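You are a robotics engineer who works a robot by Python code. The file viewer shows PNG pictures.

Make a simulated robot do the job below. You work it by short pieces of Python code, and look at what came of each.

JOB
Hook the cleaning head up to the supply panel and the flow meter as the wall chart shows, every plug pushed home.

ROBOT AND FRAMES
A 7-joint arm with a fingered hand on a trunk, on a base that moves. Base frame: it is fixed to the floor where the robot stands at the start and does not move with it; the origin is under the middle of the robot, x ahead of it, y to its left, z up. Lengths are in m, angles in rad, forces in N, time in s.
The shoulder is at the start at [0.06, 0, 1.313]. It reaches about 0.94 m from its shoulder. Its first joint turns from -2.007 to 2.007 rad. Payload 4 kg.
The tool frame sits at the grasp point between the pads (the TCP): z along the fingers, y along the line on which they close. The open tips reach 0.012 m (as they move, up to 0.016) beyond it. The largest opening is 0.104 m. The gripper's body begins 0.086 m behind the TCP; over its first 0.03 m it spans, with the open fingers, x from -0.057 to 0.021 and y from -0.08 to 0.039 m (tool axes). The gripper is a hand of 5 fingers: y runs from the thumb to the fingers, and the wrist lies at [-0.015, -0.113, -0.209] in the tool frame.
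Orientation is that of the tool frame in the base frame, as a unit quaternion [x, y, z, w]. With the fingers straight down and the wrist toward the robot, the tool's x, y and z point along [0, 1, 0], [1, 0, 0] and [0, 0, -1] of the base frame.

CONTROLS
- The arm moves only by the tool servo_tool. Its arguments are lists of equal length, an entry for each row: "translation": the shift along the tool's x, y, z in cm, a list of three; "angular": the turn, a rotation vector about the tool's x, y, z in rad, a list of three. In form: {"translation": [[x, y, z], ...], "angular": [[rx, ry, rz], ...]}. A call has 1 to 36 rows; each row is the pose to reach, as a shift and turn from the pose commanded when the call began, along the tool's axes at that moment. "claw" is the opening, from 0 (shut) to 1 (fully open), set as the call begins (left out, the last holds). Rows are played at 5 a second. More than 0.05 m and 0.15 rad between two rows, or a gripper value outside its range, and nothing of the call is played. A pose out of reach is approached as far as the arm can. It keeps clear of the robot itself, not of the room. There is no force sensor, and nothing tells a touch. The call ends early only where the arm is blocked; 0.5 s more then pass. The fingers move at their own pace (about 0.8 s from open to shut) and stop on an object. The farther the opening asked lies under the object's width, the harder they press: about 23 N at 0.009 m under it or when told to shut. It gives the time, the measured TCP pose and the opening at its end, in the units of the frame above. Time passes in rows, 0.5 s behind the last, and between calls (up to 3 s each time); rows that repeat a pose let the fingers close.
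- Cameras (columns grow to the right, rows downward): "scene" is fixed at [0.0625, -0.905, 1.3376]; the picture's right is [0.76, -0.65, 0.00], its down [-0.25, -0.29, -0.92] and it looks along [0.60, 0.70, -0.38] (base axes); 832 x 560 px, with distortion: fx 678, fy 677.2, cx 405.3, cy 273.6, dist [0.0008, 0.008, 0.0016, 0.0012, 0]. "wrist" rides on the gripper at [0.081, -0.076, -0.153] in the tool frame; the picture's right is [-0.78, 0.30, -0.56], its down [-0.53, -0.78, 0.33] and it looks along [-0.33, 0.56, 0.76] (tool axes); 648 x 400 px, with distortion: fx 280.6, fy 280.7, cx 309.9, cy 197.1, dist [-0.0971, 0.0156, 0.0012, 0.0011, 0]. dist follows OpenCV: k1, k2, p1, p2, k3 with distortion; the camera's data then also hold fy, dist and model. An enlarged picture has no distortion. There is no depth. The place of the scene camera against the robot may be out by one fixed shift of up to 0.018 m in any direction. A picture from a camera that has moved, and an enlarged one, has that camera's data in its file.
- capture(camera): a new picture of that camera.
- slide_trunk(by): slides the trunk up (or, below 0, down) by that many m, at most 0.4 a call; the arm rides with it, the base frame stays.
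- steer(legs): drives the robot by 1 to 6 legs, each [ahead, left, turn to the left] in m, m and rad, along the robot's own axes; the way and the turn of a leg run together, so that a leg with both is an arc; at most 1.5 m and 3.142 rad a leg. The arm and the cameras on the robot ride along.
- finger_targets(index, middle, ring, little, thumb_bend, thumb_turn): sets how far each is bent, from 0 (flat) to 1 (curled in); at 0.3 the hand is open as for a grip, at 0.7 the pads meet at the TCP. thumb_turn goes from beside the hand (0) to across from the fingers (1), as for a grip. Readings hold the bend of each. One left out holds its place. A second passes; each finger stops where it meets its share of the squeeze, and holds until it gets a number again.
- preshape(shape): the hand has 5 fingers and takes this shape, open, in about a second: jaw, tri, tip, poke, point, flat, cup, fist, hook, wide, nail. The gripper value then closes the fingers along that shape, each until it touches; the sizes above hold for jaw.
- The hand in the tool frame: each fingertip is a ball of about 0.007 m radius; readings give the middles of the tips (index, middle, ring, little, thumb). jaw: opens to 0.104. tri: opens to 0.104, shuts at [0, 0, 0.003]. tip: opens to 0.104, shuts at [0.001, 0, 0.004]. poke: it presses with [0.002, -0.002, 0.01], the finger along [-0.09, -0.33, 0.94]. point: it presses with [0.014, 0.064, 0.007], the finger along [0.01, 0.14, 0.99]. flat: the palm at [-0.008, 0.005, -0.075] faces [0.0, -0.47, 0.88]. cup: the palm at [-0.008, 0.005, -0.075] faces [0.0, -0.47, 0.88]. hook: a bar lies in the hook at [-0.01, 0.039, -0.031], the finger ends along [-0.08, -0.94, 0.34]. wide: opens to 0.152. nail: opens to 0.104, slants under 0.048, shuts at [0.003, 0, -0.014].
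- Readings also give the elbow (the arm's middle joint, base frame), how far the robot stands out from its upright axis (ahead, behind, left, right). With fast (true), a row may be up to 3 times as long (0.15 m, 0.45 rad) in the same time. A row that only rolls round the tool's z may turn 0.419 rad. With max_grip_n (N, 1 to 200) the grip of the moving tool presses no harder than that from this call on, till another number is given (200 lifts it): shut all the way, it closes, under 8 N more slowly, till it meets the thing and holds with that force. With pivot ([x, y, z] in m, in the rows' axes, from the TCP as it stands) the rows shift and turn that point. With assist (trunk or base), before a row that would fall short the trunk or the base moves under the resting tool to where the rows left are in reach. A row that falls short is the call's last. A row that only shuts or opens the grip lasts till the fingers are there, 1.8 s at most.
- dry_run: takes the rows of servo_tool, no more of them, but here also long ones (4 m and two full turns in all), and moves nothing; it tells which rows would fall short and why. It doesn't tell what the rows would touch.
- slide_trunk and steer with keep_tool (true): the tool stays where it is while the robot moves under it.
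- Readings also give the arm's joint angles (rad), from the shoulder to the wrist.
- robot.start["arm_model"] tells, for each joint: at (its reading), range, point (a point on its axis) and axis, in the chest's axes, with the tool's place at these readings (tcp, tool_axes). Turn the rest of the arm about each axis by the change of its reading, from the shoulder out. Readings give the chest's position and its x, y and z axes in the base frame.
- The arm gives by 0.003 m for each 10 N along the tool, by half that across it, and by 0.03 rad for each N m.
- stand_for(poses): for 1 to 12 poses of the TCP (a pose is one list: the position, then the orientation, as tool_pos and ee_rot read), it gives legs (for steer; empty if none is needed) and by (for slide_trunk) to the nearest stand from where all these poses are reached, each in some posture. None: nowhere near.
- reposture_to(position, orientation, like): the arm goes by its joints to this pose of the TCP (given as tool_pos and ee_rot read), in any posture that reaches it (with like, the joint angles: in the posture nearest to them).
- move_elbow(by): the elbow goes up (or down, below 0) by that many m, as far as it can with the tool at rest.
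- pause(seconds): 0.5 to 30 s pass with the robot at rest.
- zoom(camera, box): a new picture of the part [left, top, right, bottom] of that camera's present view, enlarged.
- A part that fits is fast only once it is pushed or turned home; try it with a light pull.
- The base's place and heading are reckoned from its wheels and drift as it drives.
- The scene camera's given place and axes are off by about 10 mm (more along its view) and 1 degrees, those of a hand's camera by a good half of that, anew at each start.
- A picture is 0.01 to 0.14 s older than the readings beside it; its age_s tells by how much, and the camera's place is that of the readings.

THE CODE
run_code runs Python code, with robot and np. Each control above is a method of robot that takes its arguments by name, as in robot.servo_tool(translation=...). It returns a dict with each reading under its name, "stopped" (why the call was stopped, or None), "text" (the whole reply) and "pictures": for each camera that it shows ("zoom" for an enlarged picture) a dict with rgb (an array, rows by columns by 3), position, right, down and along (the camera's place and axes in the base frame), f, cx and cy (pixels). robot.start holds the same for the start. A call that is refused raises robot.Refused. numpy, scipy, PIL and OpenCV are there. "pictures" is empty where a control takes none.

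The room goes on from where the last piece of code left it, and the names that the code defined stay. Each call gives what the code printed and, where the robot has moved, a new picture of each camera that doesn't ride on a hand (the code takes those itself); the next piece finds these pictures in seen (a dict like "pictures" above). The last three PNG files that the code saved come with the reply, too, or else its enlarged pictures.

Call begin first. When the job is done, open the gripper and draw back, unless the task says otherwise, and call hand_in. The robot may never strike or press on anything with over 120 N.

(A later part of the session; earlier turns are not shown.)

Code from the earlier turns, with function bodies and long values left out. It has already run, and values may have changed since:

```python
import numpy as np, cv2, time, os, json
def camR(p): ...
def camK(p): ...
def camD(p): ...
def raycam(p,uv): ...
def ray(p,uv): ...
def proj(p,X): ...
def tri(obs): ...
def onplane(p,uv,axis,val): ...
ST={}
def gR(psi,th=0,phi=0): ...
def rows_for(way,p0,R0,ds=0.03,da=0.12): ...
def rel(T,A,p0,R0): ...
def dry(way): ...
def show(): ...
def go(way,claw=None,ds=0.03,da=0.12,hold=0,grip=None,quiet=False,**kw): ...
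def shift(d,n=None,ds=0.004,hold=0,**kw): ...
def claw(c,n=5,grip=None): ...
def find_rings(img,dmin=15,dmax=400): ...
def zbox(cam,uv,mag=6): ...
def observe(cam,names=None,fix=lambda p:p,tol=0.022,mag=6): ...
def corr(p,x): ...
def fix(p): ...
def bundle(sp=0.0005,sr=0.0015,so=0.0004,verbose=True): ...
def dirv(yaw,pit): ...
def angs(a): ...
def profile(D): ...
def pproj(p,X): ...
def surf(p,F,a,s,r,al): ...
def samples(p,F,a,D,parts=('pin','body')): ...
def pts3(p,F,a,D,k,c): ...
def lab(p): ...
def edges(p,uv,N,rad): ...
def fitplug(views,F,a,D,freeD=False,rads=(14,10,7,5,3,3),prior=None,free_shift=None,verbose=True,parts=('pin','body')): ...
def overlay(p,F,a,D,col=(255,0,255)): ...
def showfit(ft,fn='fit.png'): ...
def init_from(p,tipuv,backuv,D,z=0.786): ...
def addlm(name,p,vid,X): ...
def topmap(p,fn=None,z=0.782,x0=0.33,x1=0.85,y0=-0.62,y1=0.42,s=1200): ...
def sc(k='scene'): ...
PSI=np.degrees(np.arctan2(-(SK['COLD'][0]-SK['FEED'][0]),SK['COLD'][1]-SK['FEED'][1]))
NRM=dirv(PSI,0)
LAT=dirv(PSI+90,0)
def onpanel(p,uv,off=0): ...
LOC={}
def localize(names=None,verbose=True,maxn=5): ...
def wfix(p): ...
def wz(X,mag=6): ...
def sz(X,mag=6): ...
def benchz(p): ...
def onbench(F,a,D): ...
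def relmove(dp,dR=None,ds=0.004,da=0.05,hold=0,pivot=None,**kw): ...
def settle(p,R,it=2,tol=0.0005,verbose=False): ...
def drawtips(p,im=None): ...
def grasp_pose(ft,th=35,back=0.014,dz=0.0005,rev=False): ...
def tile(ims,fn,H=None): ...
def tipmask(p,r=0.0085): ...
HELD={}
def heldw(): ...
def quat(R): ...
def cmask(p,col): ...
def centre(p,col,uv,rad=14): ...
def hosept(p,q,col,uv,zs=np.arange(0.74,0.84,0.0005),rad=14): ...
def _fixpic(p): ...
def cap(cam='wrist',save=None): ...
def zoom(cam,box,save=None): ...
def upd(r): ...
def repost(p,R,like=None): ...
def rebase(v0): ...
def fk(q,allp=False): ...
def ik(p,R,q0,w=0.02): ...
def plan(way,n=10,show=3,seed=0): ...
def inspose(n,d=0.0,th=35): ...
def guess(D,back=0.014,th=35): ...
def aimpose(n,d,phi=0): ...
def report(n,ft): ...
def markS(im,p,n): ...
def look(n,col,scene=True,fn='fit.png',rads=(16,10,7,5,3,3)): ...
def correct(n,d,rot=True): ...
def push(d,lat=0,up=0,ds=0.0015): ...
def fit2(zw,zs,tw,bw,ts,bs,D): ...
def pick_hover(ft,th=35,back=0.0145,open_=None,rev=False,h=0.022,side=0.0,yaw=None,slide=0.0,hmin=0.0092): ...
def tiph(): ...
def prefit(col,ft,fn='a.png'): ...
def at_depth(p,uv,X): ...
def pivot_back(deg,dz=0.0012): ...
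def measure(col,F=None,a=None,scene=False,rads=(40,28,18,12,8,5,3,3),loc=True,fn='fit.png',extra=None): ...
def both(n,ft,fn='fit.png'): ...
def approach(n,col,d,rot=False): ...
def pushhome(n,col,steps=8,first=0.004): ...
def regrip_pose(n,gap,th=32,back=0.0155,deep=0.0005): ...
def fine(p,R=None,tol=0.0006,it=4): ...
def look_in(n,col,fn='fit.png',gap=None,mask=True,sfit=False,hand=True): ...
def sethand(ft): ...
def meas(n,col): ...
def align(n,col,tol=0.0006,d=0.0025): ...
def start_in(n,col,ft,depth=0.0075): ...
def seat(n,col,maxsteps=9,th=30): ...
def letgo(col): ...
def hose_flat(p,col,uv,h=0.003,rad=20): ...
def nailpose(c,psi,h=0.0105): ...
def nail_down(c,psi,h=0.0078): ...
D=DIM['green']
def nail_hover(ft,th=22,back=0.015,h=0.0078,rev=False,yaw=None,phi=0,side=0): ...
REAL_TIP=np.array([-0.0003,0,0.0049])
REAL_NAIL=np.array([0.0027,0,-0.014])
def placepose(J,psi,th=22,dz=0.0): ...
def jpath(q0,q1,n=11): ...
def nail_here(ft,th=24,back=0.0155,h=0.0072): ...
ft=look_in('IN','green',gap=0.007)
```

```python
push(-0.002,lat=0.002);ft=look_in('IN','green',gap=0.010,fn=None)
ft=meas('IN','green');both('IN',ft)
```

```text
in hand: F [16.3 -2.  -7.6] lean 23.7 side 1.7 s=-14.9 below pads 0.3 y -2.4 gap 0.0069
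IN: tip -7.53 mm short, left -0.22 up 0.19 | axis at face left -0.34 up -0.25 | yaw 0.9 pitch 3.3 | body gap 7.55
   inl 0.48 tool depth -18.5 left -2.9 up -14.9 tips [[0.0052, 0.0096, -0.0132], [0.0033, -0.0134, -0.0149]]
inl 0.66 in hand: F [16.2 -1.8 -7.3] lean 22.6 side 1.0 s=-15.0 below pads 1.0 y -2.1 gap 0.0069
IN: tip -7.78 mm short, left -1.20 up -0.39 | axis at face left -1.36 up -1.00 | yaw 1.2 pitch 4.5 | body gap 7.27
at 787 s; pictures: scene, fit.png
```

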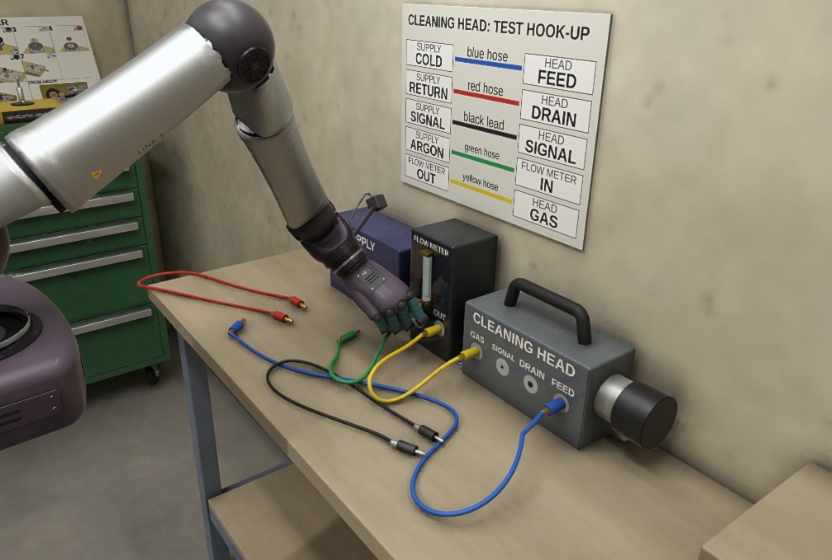

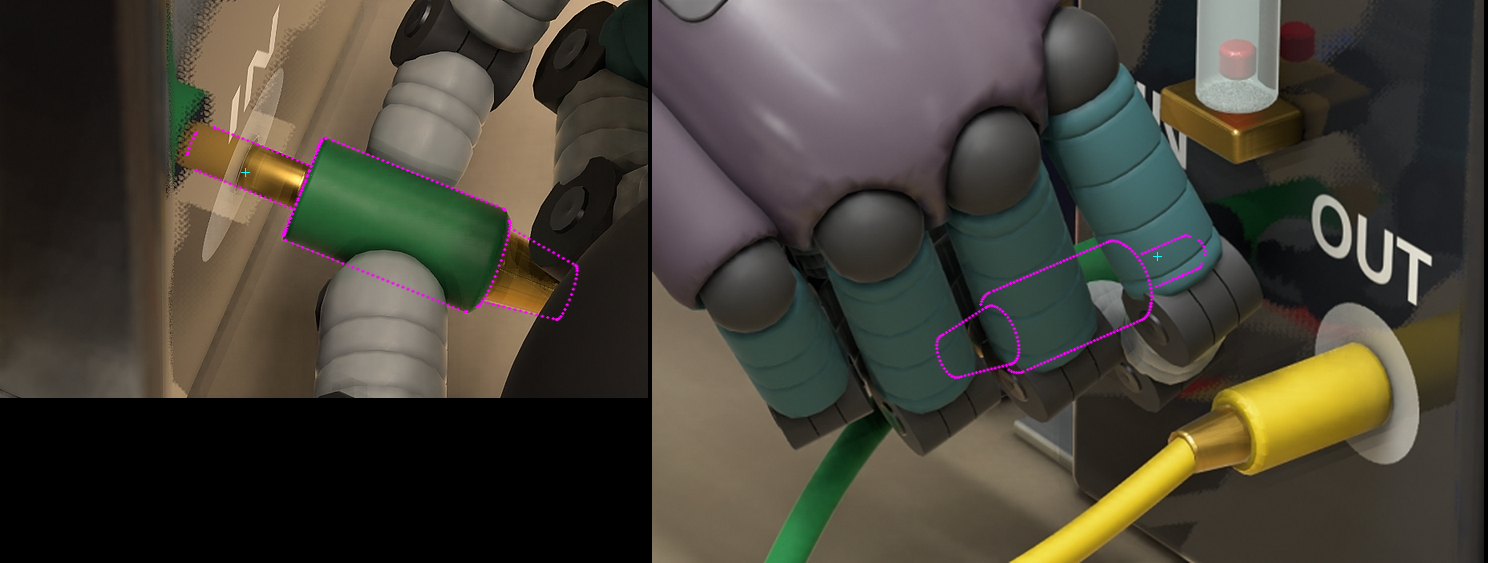

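```python
push(0.0005,up=0.001)
ST['gap']=0.0072
ft=seat('IN','green',th=29)
```

```text
gap 0.0233 tips [[0.002, 0.0188, -0.0139], [-0.0077, -0.0036, -0.0479], [0.0019, -0.0188, -0.0158]] p [ 0.7019 -0.1581  0.8204]
in hand: F [13.9 -0.5 -6.2] lean 23.0 side 3.3 s=-13.3 below pads 2.8 y -1.2 gap 0.0233
IN: tip -7.54 mm short, left 0.13 up 0.01 | axis at face left 0.20 up -0.52 | yaw -0.6 pitch 4.0 | body gap 7.52
   inl 0.71 tool depth -17.0 left -0.6 up -12.9 tips [[0.002, 0.0188, -0.0139], [0.0019, -0.0188, -0.0158]]
fine err [0.6 0.3 0.1]
gap 0.0024 tips [[0.0035, 0.0067, -0.0134], [-0.0079, -0.0026, -0.0587], [0.0032, -0.0092, -0.0169]] p [ 0.6845 -0.1556  0.8174]
in hand: F [32.4 -0.1 -0.6] lean 28.9 side 0.6 s=-32.5 below pads -2.6 y -0.5 gap 0.0024
IN: tip -8.34 mm short, left 0.08 up 0.17 | axis at face left 0.17 up 0.15 | yaw -0.6 pitch 0.1 | body gap 6.76
   inl 0.87 tool depth -34.8 left 0.2 up -16.1 tips [[0.0035, 0.0067, -0.0134], [0.0032, -0.0092, -0.0169]]
in hand: F [32.  -0.  -1.1] lean 28.5 side 0.3 s=-31.9 below pads -2.6 y -0.2 gap 0.0027
IN: tip -9.04 mm short, left 0.03 up 0.23 | axis at face left 0.08 up 0.15 | yaw -0.3 pitch 0.5 | body gap 6.06
   inl 0.87 tool depth -33.5 left 0.1 up -16.4 tips [[0.0035, 0.0067, -0.0134], [0.0031, -0.0088, -0.0167]]
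in hand: F [31.7 -0.3 -1.9] lean 28.4 side -0.6 s=-31.3 below pads -3.1 y 0.0 gap 0.0028
IN: tip -10.18 mm short, left 0.03 up 0.31 | axis at face left -0.06 up 0.22 | yaw 0.5 pitch 0.5 | body gap 4.92
   inl 0.86 tool depth -31.7 left -0.3 up -16.7 tips [[0.0035, 0.0067, -0.0134], [0.0031, -0.0088, -0.0167]]
in hand: F [31.5  0.1 -2.3] lean 29.6 side -0.9 s=-30.8 below pads -4.1 y 0.5 gap 0.0027
IN: tip -11.30 mm short, left 0.09 up 0.16 | axis at face left -0.05 up 0.30 | yaw 0.7 pitch -0.7 | body gap 3.79
   inl 0.88 tool depth -30.3 left 0.1 up -16.9 tips [[0.0035, 0.0067, -0.0134], [0.0017, -0.0081, -0.0184]]
grip slides
cmd [9.  0.6 1. ] moved [ 4.5 -0.1 -0.8]
at 801 s; pictures: scene, a.png
```

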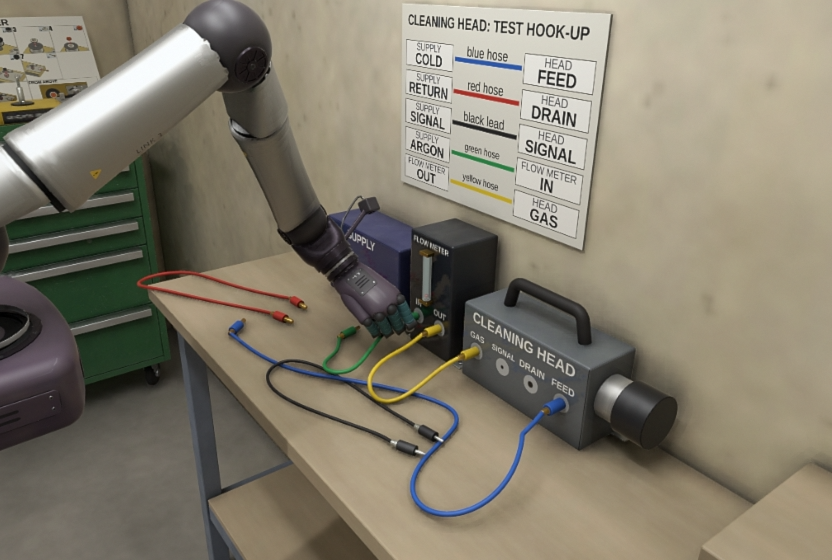

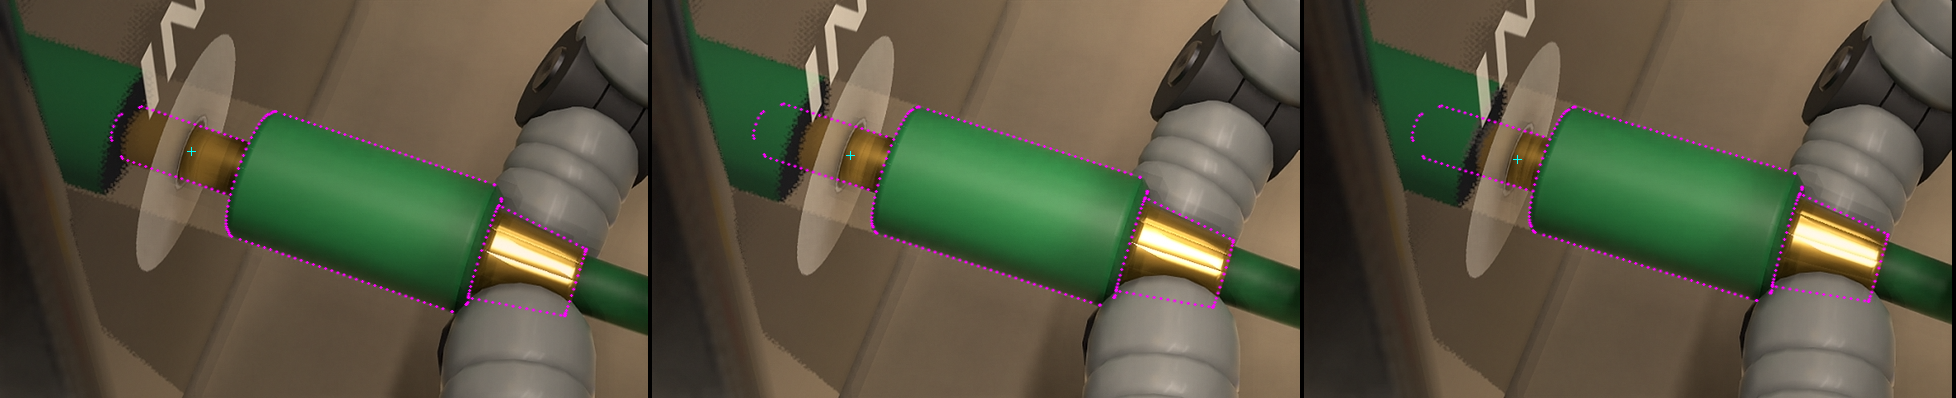

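```python
def more(n,col,steps=4,up=0.0008,lat=0.0002,d=0.003):
    B=np.c_[NRM,LAT,[0,0,1]];ims=[]
    for i in range(steps):
        p0=LOC['tp'].copy();st=np.array([d,lat,up]);relmove(B@st,ds=0.0015,hold=2);ft=look_in(n,col,fn=None);ims.append(ft['ims'][0])
        m=(LOC['tp']-p0)@B;ST['unload']=ST.get('unload',np.zeros(3))+B@np.array([m[0]-st[0],-st[1],-st[2]*0.5]);print('lag',np.round(-ST['unload']@NRM*1e3,1))
        if ft['gap']<0.0004 or -ST['unload']@NRM>0.012 or HELD['s']>-0.026: break
    tile(ims[-3:],'a.png');return ft
ft=more('IN','green')
```

```text
in hand: F [32.7  0.4 -4.6] lean 30.8 side -0.9 s=-30.6 below pads -7.2 y 0.9 gap 0.0
IN: tip -12.97 mm short, left 0.14 up -0.10 | axis at face left -0.02 up 0.34 | yaw 0.7 pitch -1.9 | body gap 2.12
   inl 0.91 tool depth -28.5 left 0.5 up -19.4 tips [[0.0038, 0.0043, -0.0141], [0.0011, -0.0053, -0.0174]]
lag 5.1
in hand: F [32.3  0.5 -4.9] lean 30.4 side -0.9 s=-30.1 below pads -7.2 y 1.0 gap 0.0
IN: tip -13.15 mm short, left 0.27 up -0.15 | axis at face left 0.13 up 0.21 | yaw 0.6 pitch -1.5 | body gap 1.94
   inl 0.87 tool depth -27.9 left 0.8 up -19.7 tips [[0.0038, 0.0043, -0.0141], [0.002, -0.0058, -0.0162]]
lag 7.4
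in hand: F [32.2  0.6 -4.9] lean 30.2 side -0.8 s=-30.1 below pads -7.0 y 1.1 gap 0.0
IN: tip -13.32 mm short, left 0.24 up -0.20 | axis at face left 0.13 up 0.12 | yaw 0.5 pitch -1.4 | body gap 1.78
   inl 0.84 tool depth -27.7 left 1.0 up -19.6 tips [[0.0038, 0.0043, -0.0141], [0.002, -0.0058, -0.0162]]
lag 10.2
in hand: F [ 26.3   1.2 -10. ] lean 30.4 side -0.2 s=-22.3 below pads -8.5 y 1.2 gap 0.0
IN: tip -13.19 mm short, left 0.19 up -0.39 | axis at face left 0.14 up -0.00 | yaw 0.2 pitch -1.7 | body gap 1.90
   inl 0.77 tool depth -20.1 left 1.3 up -21.3 tips [[0.0036, 0.0024, -0.0131], [0.0012, -0.0051, -0.0156]]
lag 5.6
at 806 s; pictures: scene, a.png
```

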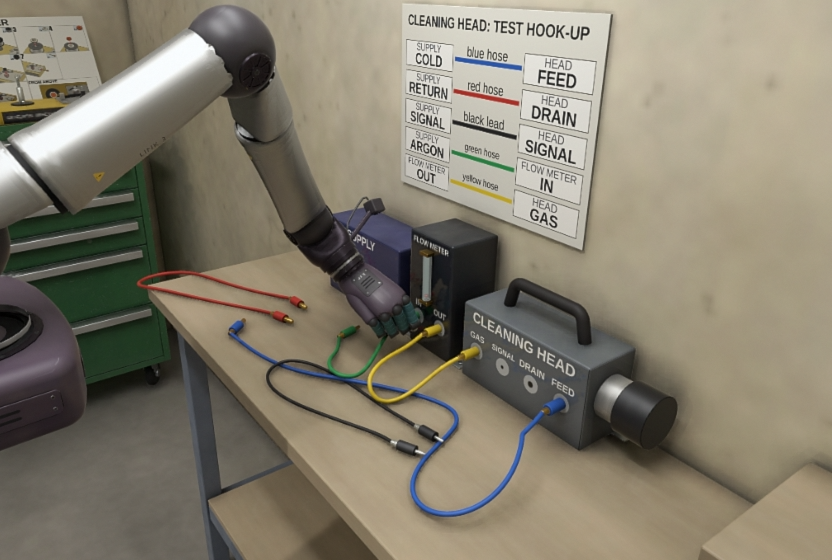

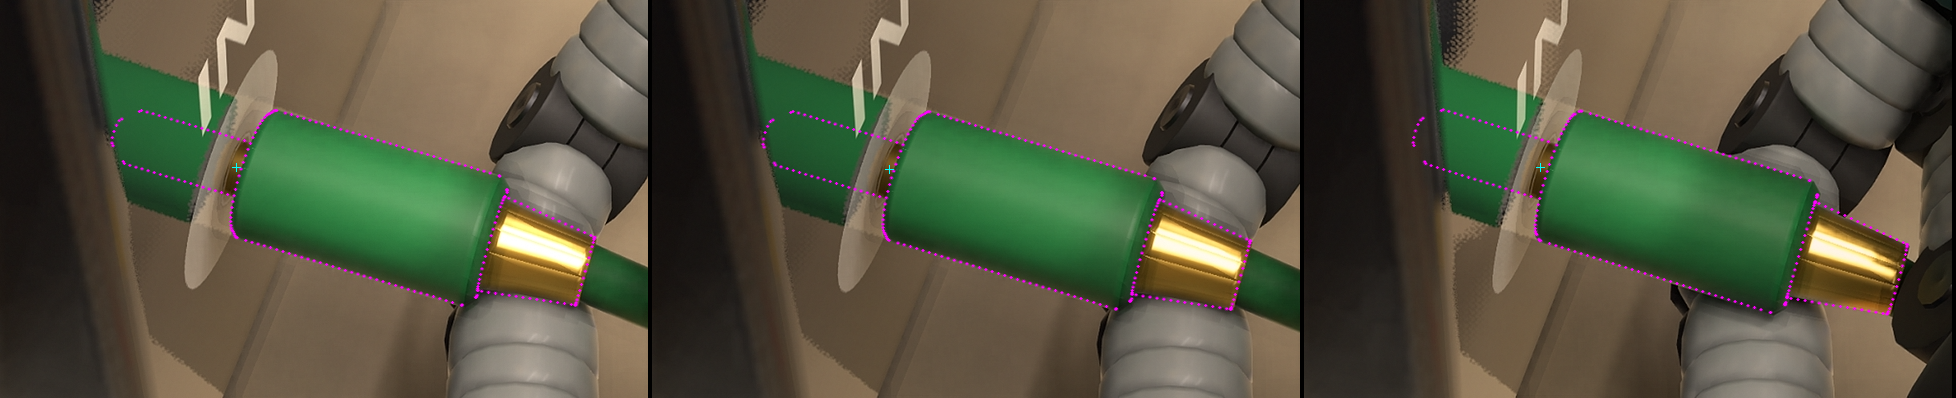

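```python
relmove(-NRM*0.005-[0,0,0.003],ds=0.002,hold=1);ST.pop('unload',None)
claw(0.235,n=6)
relmove(-NRM*0.004+[0,0,0.02],ds=0.005);relmove(-NRM*0.04+[0,0,0.05],ds=0.012,hold=1)
upd(robot.preshape(shape='tip'));REAL=REAL_TIP;claw(0.22,n=5)
ft=look_in('IN','green',gap=0.002,mask=False,hand=False,sfit=True)
```

```text
gap 0.0248 tips [[0.0027, 0.0203, -0.0128], [-0.0092, -0.0031, -0.0471], [0.0023, -0.0198, -0.0148]] p [ 0.6993 -0.1543  0.819 ]
gap 0.0209 tips [[0.0002, 0.0195, 0.0033], [-0.009, -0.0045, -0.0487], [0.0005, -0.0185, 0.0039]] p [ 0.6567 -0.1509  0.8896]
IN: tip -13.31 mm short, left 0.01 up 0.28 | axis at face left -0.14 up -0.21 | yaw 0.7 pitch 2.1 | body gap 1.78
   inl 0.96 tool depth -62.5 left 2.9 up 55.3 tips [[0.0002, 0.0195, 0.0033], [0.0005, -0.0185, 0.0039]]
at 816 s; pictures: scene, fit.png
```

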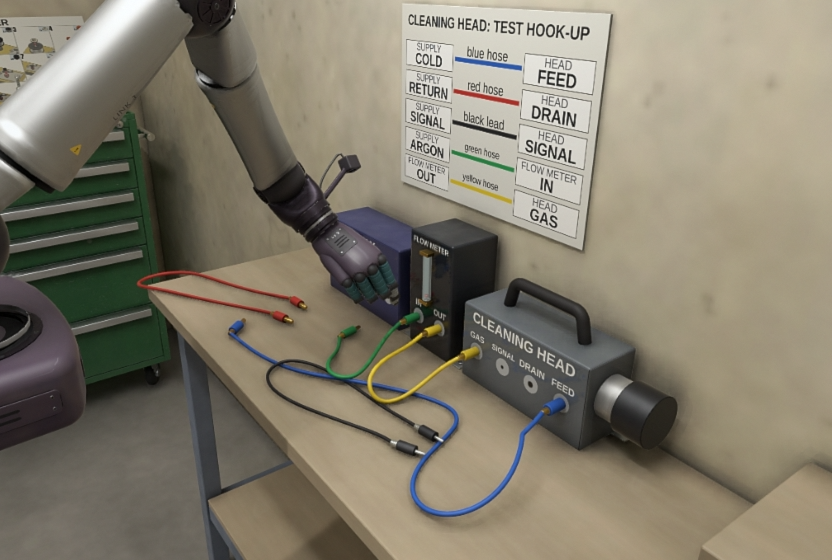

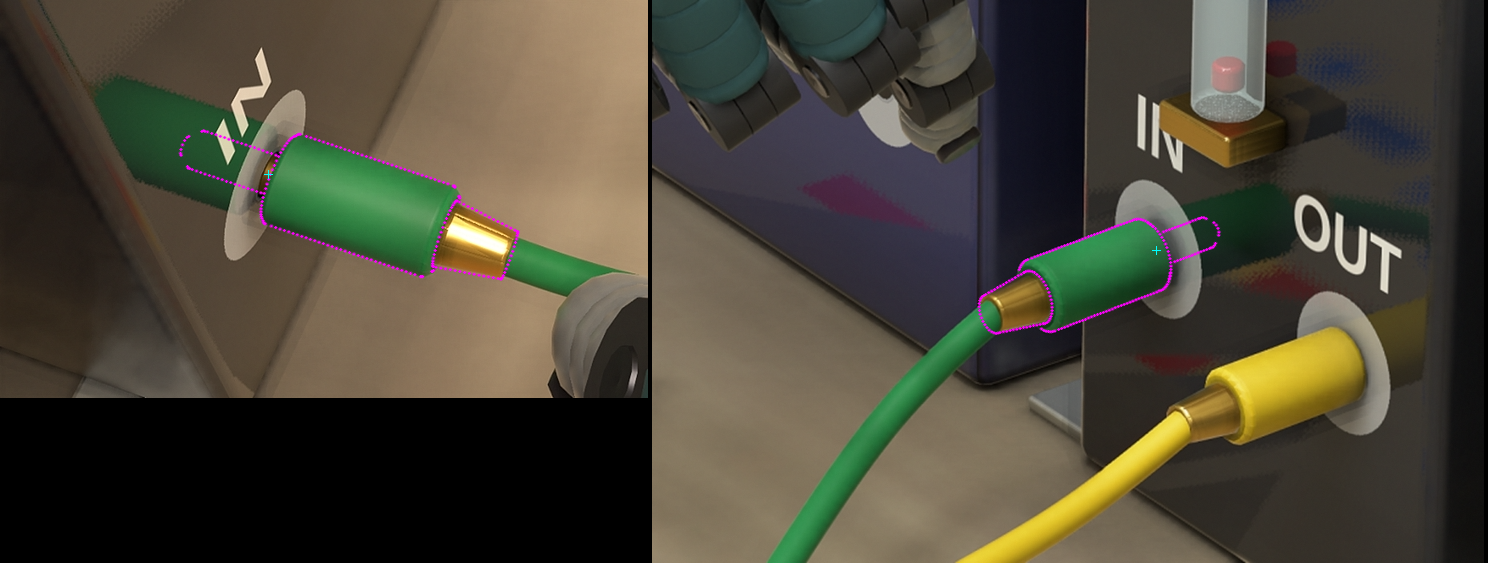

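```python
def seat_tip(n,col,ft,th=32):
    R=gR(PSI,th);c=ft['F']-ft['a']*0.031-R@REAL_TIP
    go([(c+[0,0,0.02]-NRM*0.006,R),(c+[0,0,0.002],R)],ds=0.008,da=0.06,hold=2,quiet=True)
    ST['gap']=ft['gap']
    return seat(n,col,th=th)
ft=seat_tip('IN','green',ft)
```

```text
gap 0.0209 tips [[0.0002, 0.0195, 0.0033], [-0.009, -0.0045, -0.0487], [0.0005, -0.0185, 0.0039]] p [ 0.6827 -0.157   0.8359]
in hand: F [28.5 -0.3 21.1] lean 29.8 side -0.7 s=-33.0 below pads -0.3 y 0.1 gap 0.0209
IN: tip -13.19 mm short, left 0.23 up 0.52 | axis at face left 0.06 up 0.03 | yaw 0.7 pitch 2.1 | body gap 1.90
   inl 0.97 tool depth -37.2 left -0.3 up 2.8 tips [[0.0002, 0.0195, 0.0033], [0.0005, -0.0185, 0.0039]]
fine err [-0.2  0.1  0.3]
gap 0.0003 tips [[0.0006, 0.0082, 0.004], [-0.0091, -0.0011, -0.0574], [0.0004, -0.0092, 0.0033]] p [ 0.6835 -0.1572  0.8369]
in hand: F [27.4 -1.3 20.3] lean 30.6 side -0.6 s=-31.7 below pads -0.8 y -0.9 gap 0.0003
IN: tip -13.32 mm short, left 0.24 up 0.37 | axis at face left 0.13 up 0.04 | yaw 0.5 pitch 1.4 | body gap 1.77
   inl 0.87 tool depth -35.7 left -1.1 up 2.7 tips [[0.0006, 0.0082, 0.004], [0.0004, -0.0092, 0.0033]]
in hand: F [26.8 -1.6 19.9] lean 30.3 side -1.8 s=-31.0 below pads -0.7 y -0.6 gap 0.0001
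IN: tip -13.36 mm short, left 0.42 up 0.37 | axis at face left 0.03 up -0.01 | yaw 1.7 pitch 1.7 | body gap 1.73
   inl 0.82 tool depth -35.0 left -1.6 up 2.7 tips [[0.0012, 0.0078, 0.0046], [0.0004, -0.0092, 0.0033]]
in hand: F [26.2 -1.4 20.3] lean 31.2 side -1.8 s=-30.7 below pads -0.5 y -0.5 gap 0.0001
IN: tip -15.12 mm short, left 0.20 up 0.36 | axis at face left -0.25 up 0.22 | yaw 1.7 pitch 0.5 | body gap -0.03
   inl 0.87 tool depth -32.9 left -1.6 up 3.8 tips [[0.0012, 0.0078, 0.0046], [-0.0015, -0.0092, 0.0038]]
cmd [6.  0.6 0.4] moved [ 2.8 -0.5  1.1]
at 826 s; pictures: scene, a.png
```

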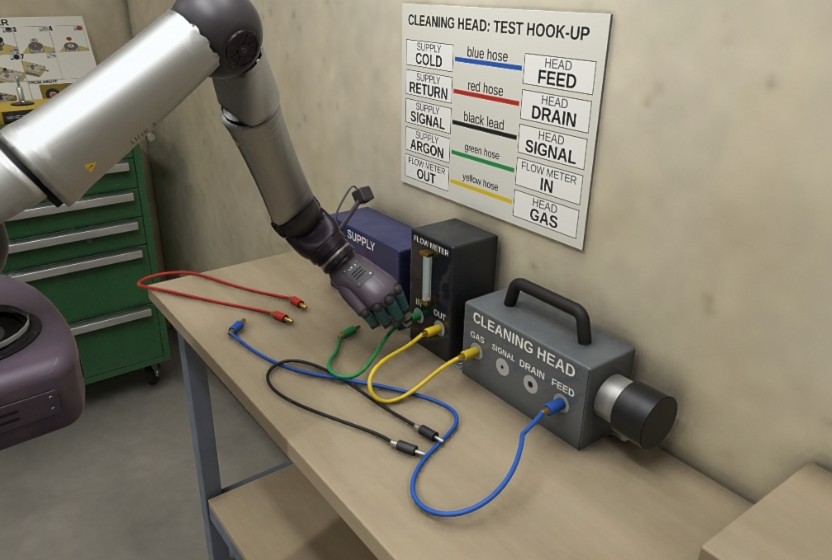

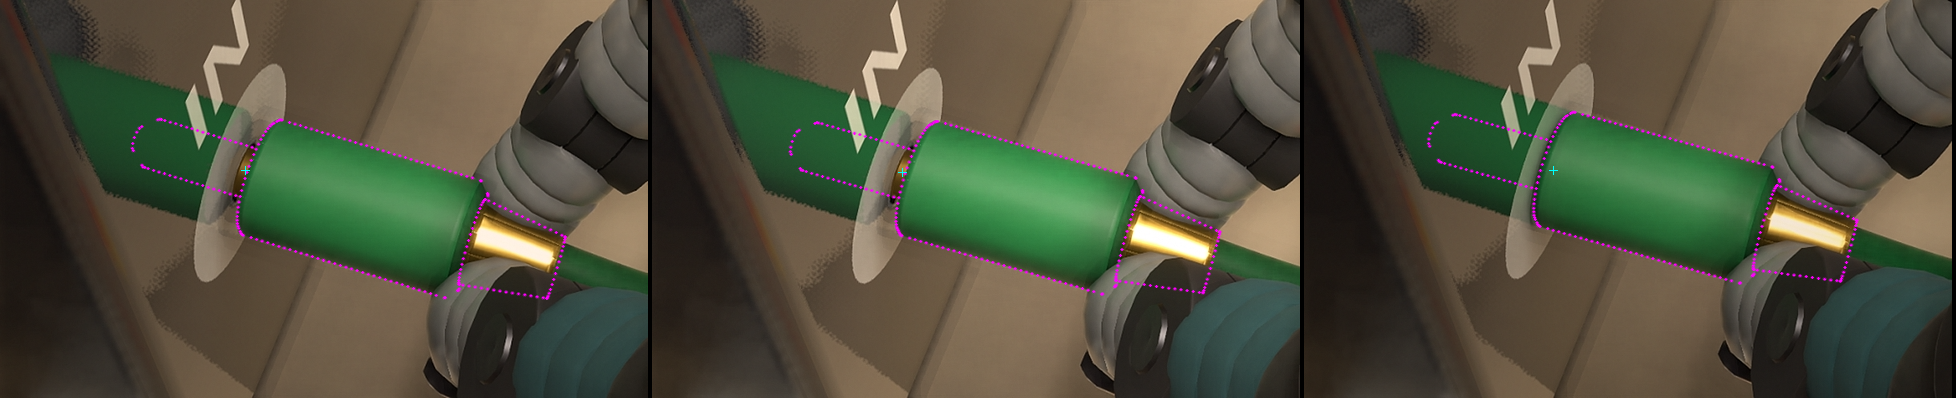

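```python
ft=more('IN','green',steps=1,up=0.0,lat=0.0005,d=0.0025)
letgo('green');relmove(-NRM*0.02+[0,0,0.015],ds=0.01,hold=2)
ft=look_in('IN','green',gap=0,mask=False,hand=False,sfit=True)
upd(robot.preshape(shape='nail'));REAL=REAL_NAIL
go((np.array([0.61,-0.075,0.85]),gR(0,20)),claw=0.23,ds=0.02,hold=2);show()
w=localize(); X=np.array([0.635,-0.07,0.786]); zy=wz(X,3); sy=sz(X,7)
tile([zy['rgb'],sy['rgb']],'a.png');topmap(cap('scene'),'map.png');
```

```text
in hand: F [26.  -1.4 19.9] lean 30.9 side -1.7 s=-30.3 below pads -0.7 y -0.4 gap 0.0001
IN: tip -15.23 mm short, left 0.33 up 0.21 | axis at face left -0.05 up 0.02 | yaw 1.4 pitch 0.7 | body gap -0.13
   inl 0.85 tool depth -32.5 left -1.2 up 3.3 tips [[0.0012, 0.0078, 0.0046], [-0.0015, -0.0092, 0.0038]]
lag 4.5
gap 0.0237 tips [[-0.0006, 0.0188, 0.0039], [-0.0074, -0.0033, -0.0481], [0.0, -0.0187, 0.0028]] p [ 0.688  -0.1577  0.8378]
IN: tip -15.39 mm short, left 0.10 up 0.08 | axis at face left -0.20 up 0.14 | yaw 1.1 pitch -0.2 | body gap -0.30
   inl 0.94 tool depth -57.9 left -1.1 up 59.2 tips [[-0.0006, 0.0188, 0.0039], [0.0, -0.0187, 0.0028]]
at [ 0.6107 -0.073   0.8478] err mm [-0.7 -2.   2.2] rot deg [-0.02 -0.19  0.13] gap 0.0228
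p [ 0.6107 -0.073   0.8478] gap 0.0228 q [-0.009, 0.946, 0.56, 1.714, 1.758, -1.206, -0.093] elbow [0.3899, -0.1452, 1.3047]
loc ['SSIG', 'RET', 'ARGON', 'HSIG', 'DRAIN'] d [-0.16 -0.03 -0.14  0.51  0.02 -1.01] sd [0.12 0.08 0.1 ] cost 2.4 tool [ 0.6098 -0.0741  0.8476] vs reading [-0.9 -1.  -0.3]
at 836 s; pictures: scene, fit.png, a.png, map.png
```

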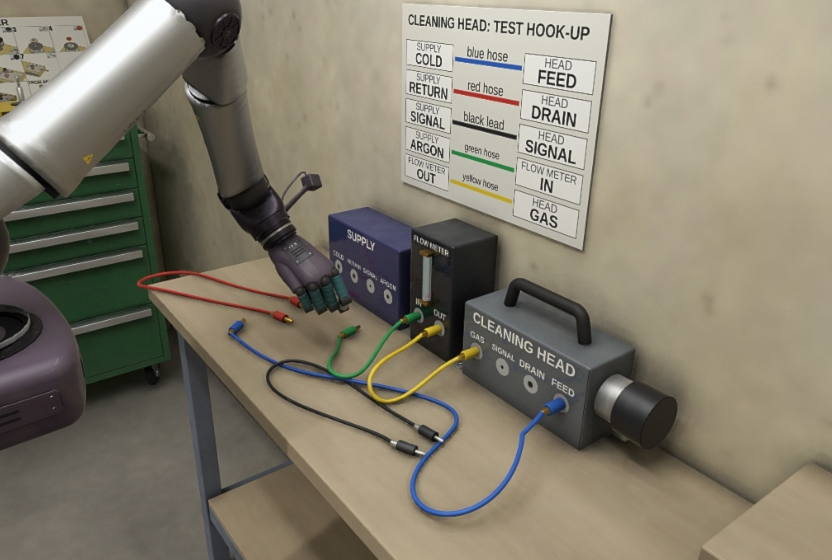

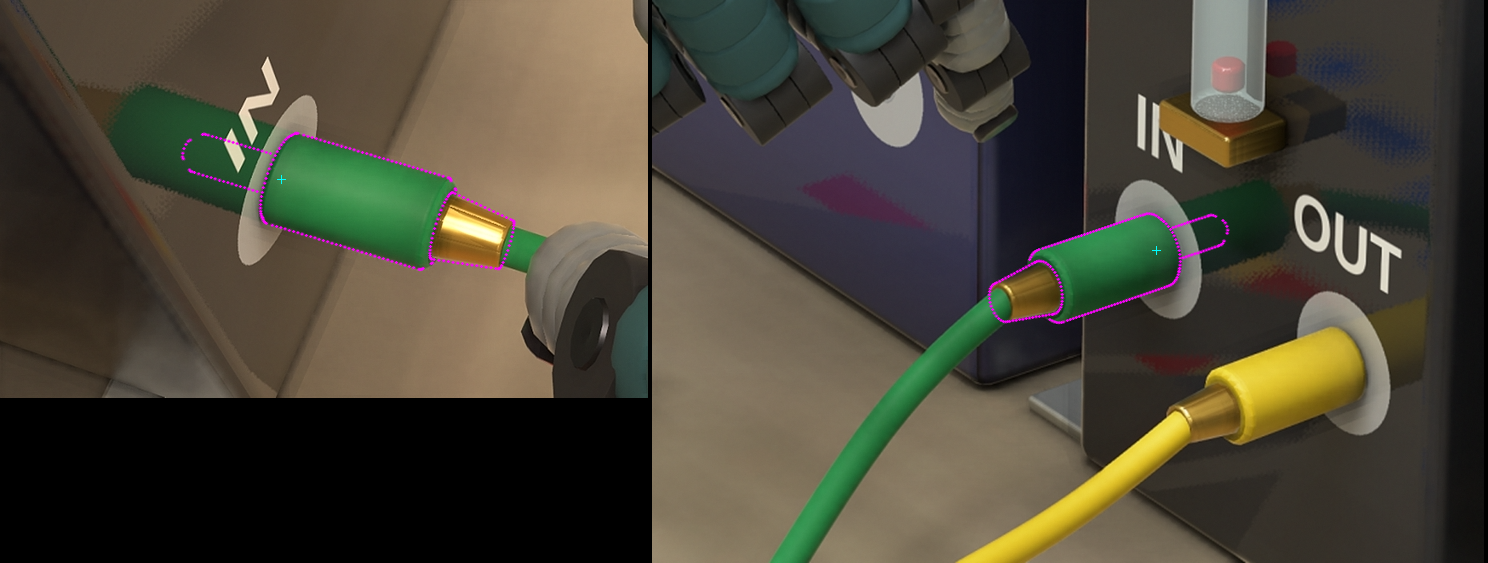

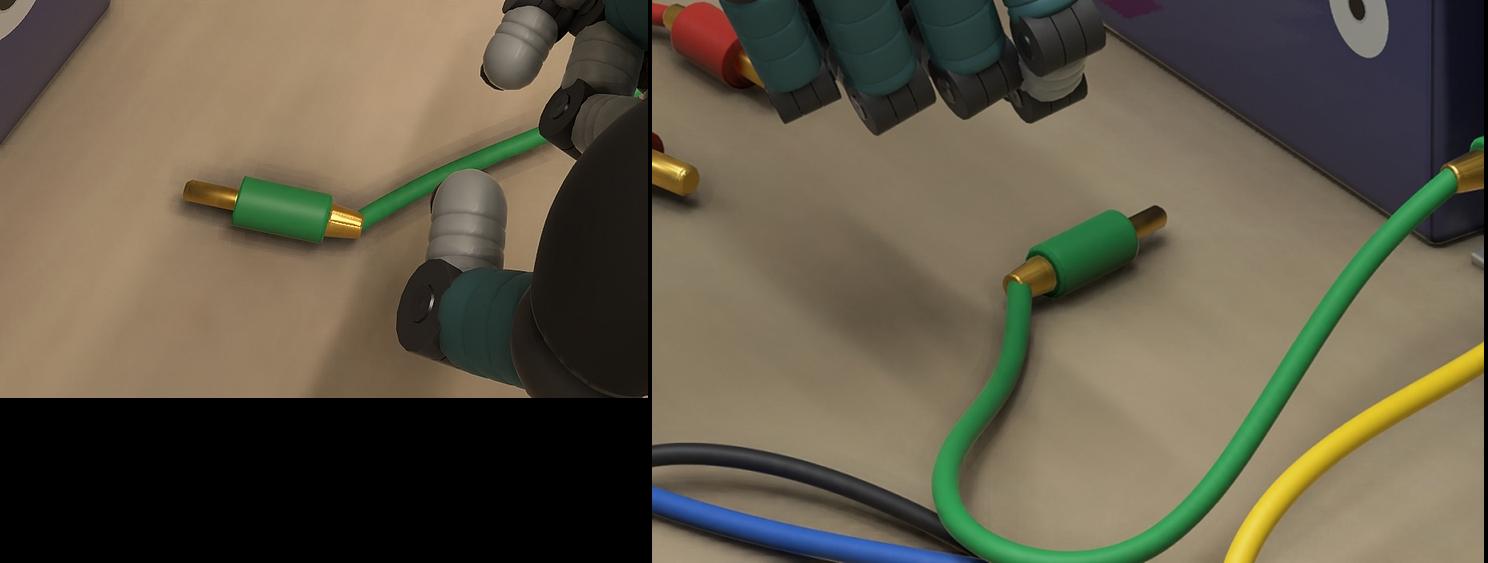

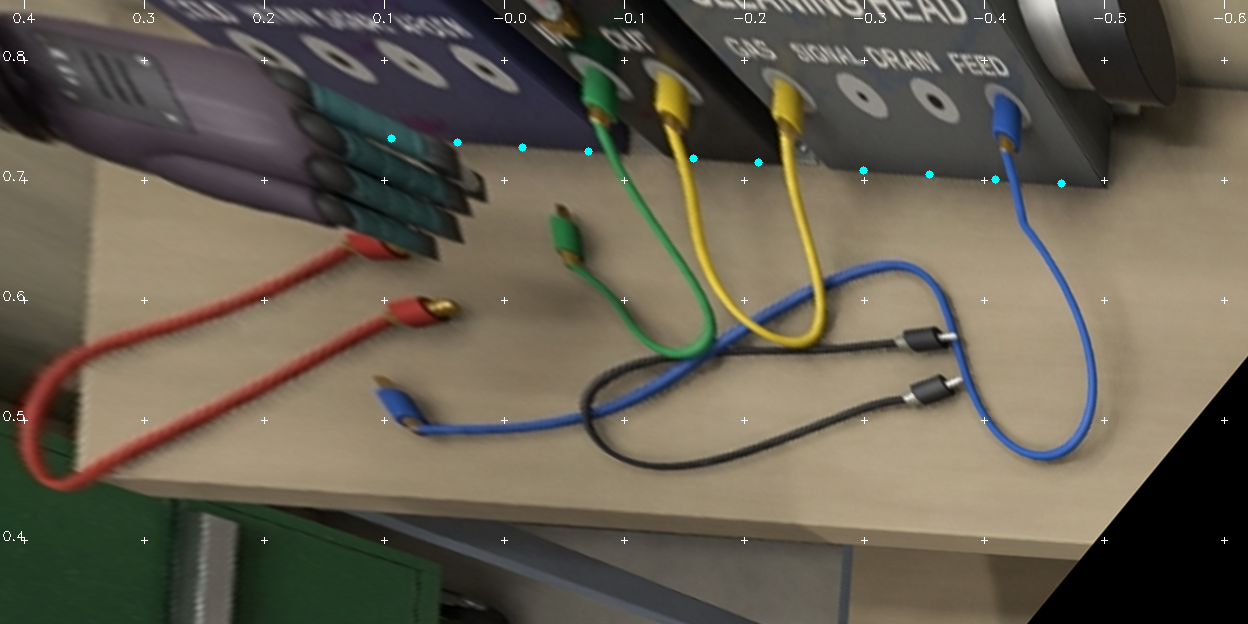

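```python
f1=fit2(zy,sy,(184,191),(362,224),(1163-652,215),(1014-652,283),D)
p,R=nail_hover(f1,th=23,back=0.0155,h=0.0072)
f=prefit('green',f1);print(angs(f['a']),f['F'])
```

```text
tri [ 0.4  0.  51.2]
F [ 0.6594 -0.0574  0.7856] yaw,pitch [ 9.2 -0.1] D [ 6.8999 26.      2.92   15.1   ] inl [(0, 'pin', 44, 44), (0, 'body', 140, 140), (1, 'pin', 37, 37), (1, 'body', 123, 129)] sd [0.06 0.06 0.08 0.07 0.09] shifts [-0.01 -0.01 -0.02  0.01  0.01  0.02]
hover err [  0.3  -0.3 -11.5]
low err [ 0.1 -0.7 -5.1]
tip heights [ 9.2 10. ] err [-0.2 -0.9 -2. ] gap 0.0248
in hand: F [15.3 -0.6 -6.9] lean 23.1 side 0.6 s=-14.4 below pads 1.5 y -0.7 gap 0.0248
(np.float64(8.611736692745644), np.float64(-0.025318294433106955)) [ 0.6592 -0.0574  0.7859]
at 841 s; pictures: scene, a.png
```

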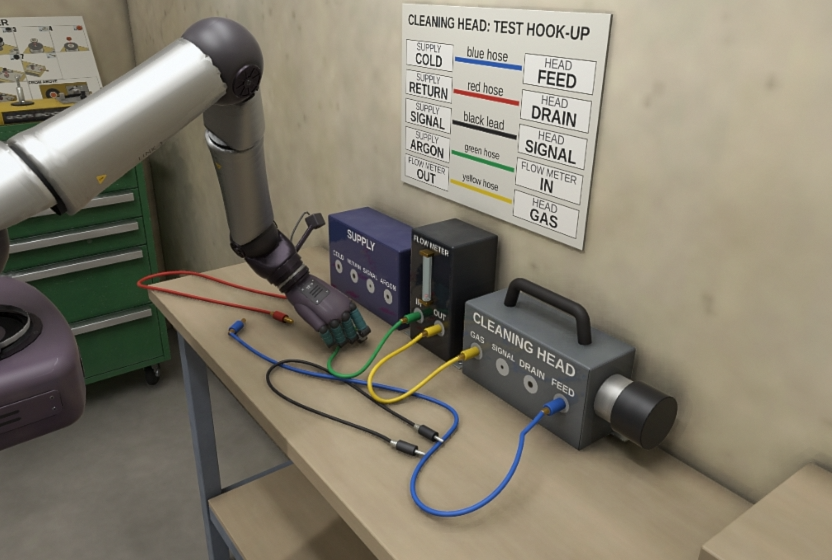

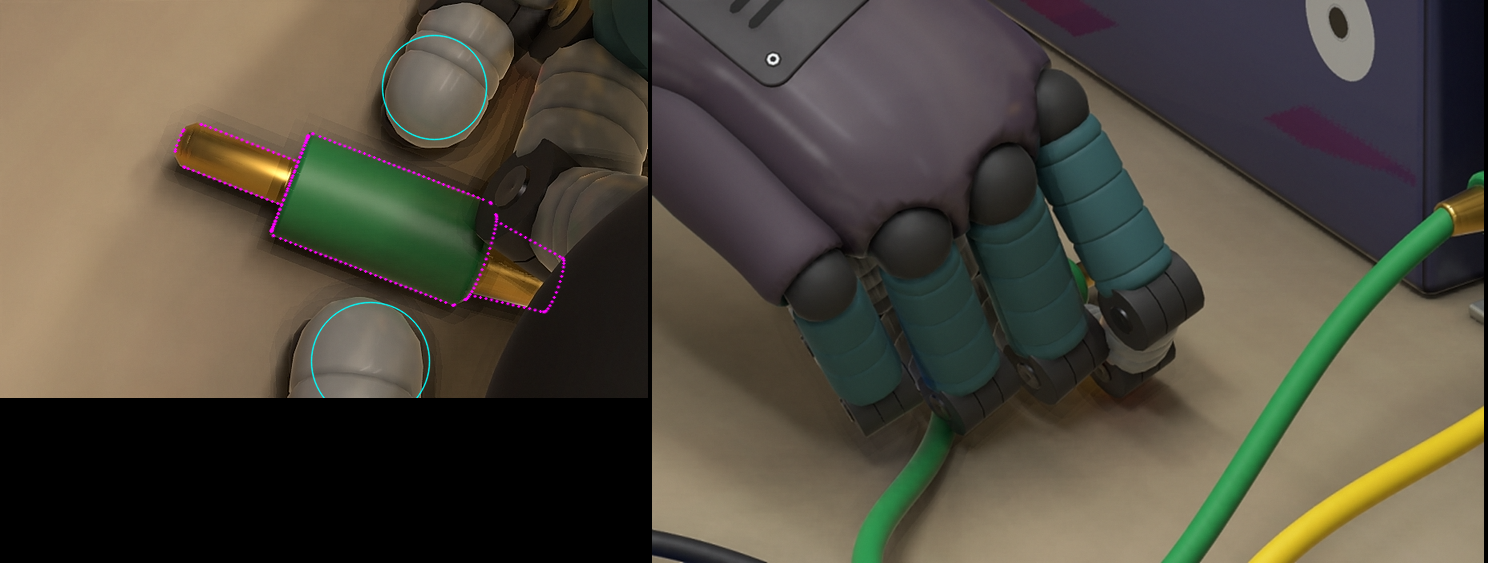

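```python
def align(n,col,tol=0.0006,d=0.0025):
    ft=meas(n,col)
    correct(n,0.007,rot=True);ft=meas(n,col)
    if np.abs(ft['ang']).max()>2.5: correct(n,0.005,rot=True);ft=meas(n,col)
    for i in range(13):
        e=ft['e'];r=np.hypot(*e[1:])
        if r<tol and e[0]<d+0.0015: break
        if i==12: both(n,ft);raise SystemExit('not aligned')
        g=np.where(np.abs(e[1:])>0.002,0.8,0.4)*(np.abs(e[1:])>0.0003)
        relmove(NRM*(e[0]-d)*(abs(e[0]-d)>0.001)-LAT*e[1]*g[0]-np.array([0,0,e[2]*g[1]]),hold=2,ds=0.003);ft=meas(n,col)
    both(n,ft,'al.png');return ft
def grab(col,grip=12,lift=0.010):
    claw(0,n=8,grip=5);relmove([0,0,lift],hold=2,max_grip_n=grip)
    ft=measure(col,extra=[sz(heldw()[0],8)['rgb']],fn='a.png')
    if HELD['off']>0.003 or ft['inl']<0.4 or ST['r']['finger_gap']<0.003: raise SystemExit('shallow or doubtful grip')
    return ft
ft=grab('green')
pa,Ra=aimpose('ARGON',0.016)
way=[(pa-NRM*0.015-[0,0,0.008],Ra),(pa,Ra)]
print(pa,dry(way)['text'][:60])
go(way,ds=0.007,da=0.06,hold=2);show()
ft=align('ARGON','green')
```

```text
gap 0.0089 tips [[0.0036, 0.0099, -0.0138], [-0.0078, -0.0035, -0.0553], [0.0046, -0.014, -0.016]] p [ 0.6484 -0.06    0.7732]
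inl 0.69 in hand: F [14.6 -2.1 -5.6] lean 24.3 side -2.0 s=-14.4 below pads 2.7 y -1.6 gap 0.0078
[ 0.6816 -0.0693  0.8223] every row is in reach
fingertips at the last pose, as now be
at [ 0.68   -0.0693  0.8236] err mm [ 1.6 -0.1 -1.3] rot deg [-0.09  0.43  0.05] gap 0.0078
p [ 0.68   -0.0693  0.8236] gap 0.0078 q [-0.066, 1.115, 0.515, 1.426, 1.742, -1.248, -0.087] elbow [0.4178, -0.1249, 1.2594]
inl 0.71 in hand: F [14.6 -2.1 -5.4] lean 24.2 side -1.9 s=-14.4 below pads 2.9 y -1.6 gap 0.0078
ARGON: tip 18.08 mm short, left 0.29 up 0.46 | axis at face left 0.23 up 0.61 | yaw -0.2 pitch 0.5 | body gap 33.18
inl 0.70 in hand: F [14.6 -2.1 -5.4] lean 24.2 side -1.9 s=-14.4 below pads 2.9 y -1.6 gap 0.0078
ARGON: tip 6.60 mm short, left -0.39 up 0.72 | axis at face left -0.41 up 0.73 | yaw -0.2 pitch 0.1 | body gap 21.70
inl 0.71 in hand: F [14.5 -2.  -5.3] lean 24.2 side -1.9 s=-14.4 below pads 3.0 y -1.6 gap 0.0078
ARGON: tip 1.98 mm short, left 0.13 up 0.08 | axis at face left 0.12 up 0.08 | yaw -0.2 pitch -0.0 | body gap 17.08
at 849 s; pictures: scene, a.png, al.png
```

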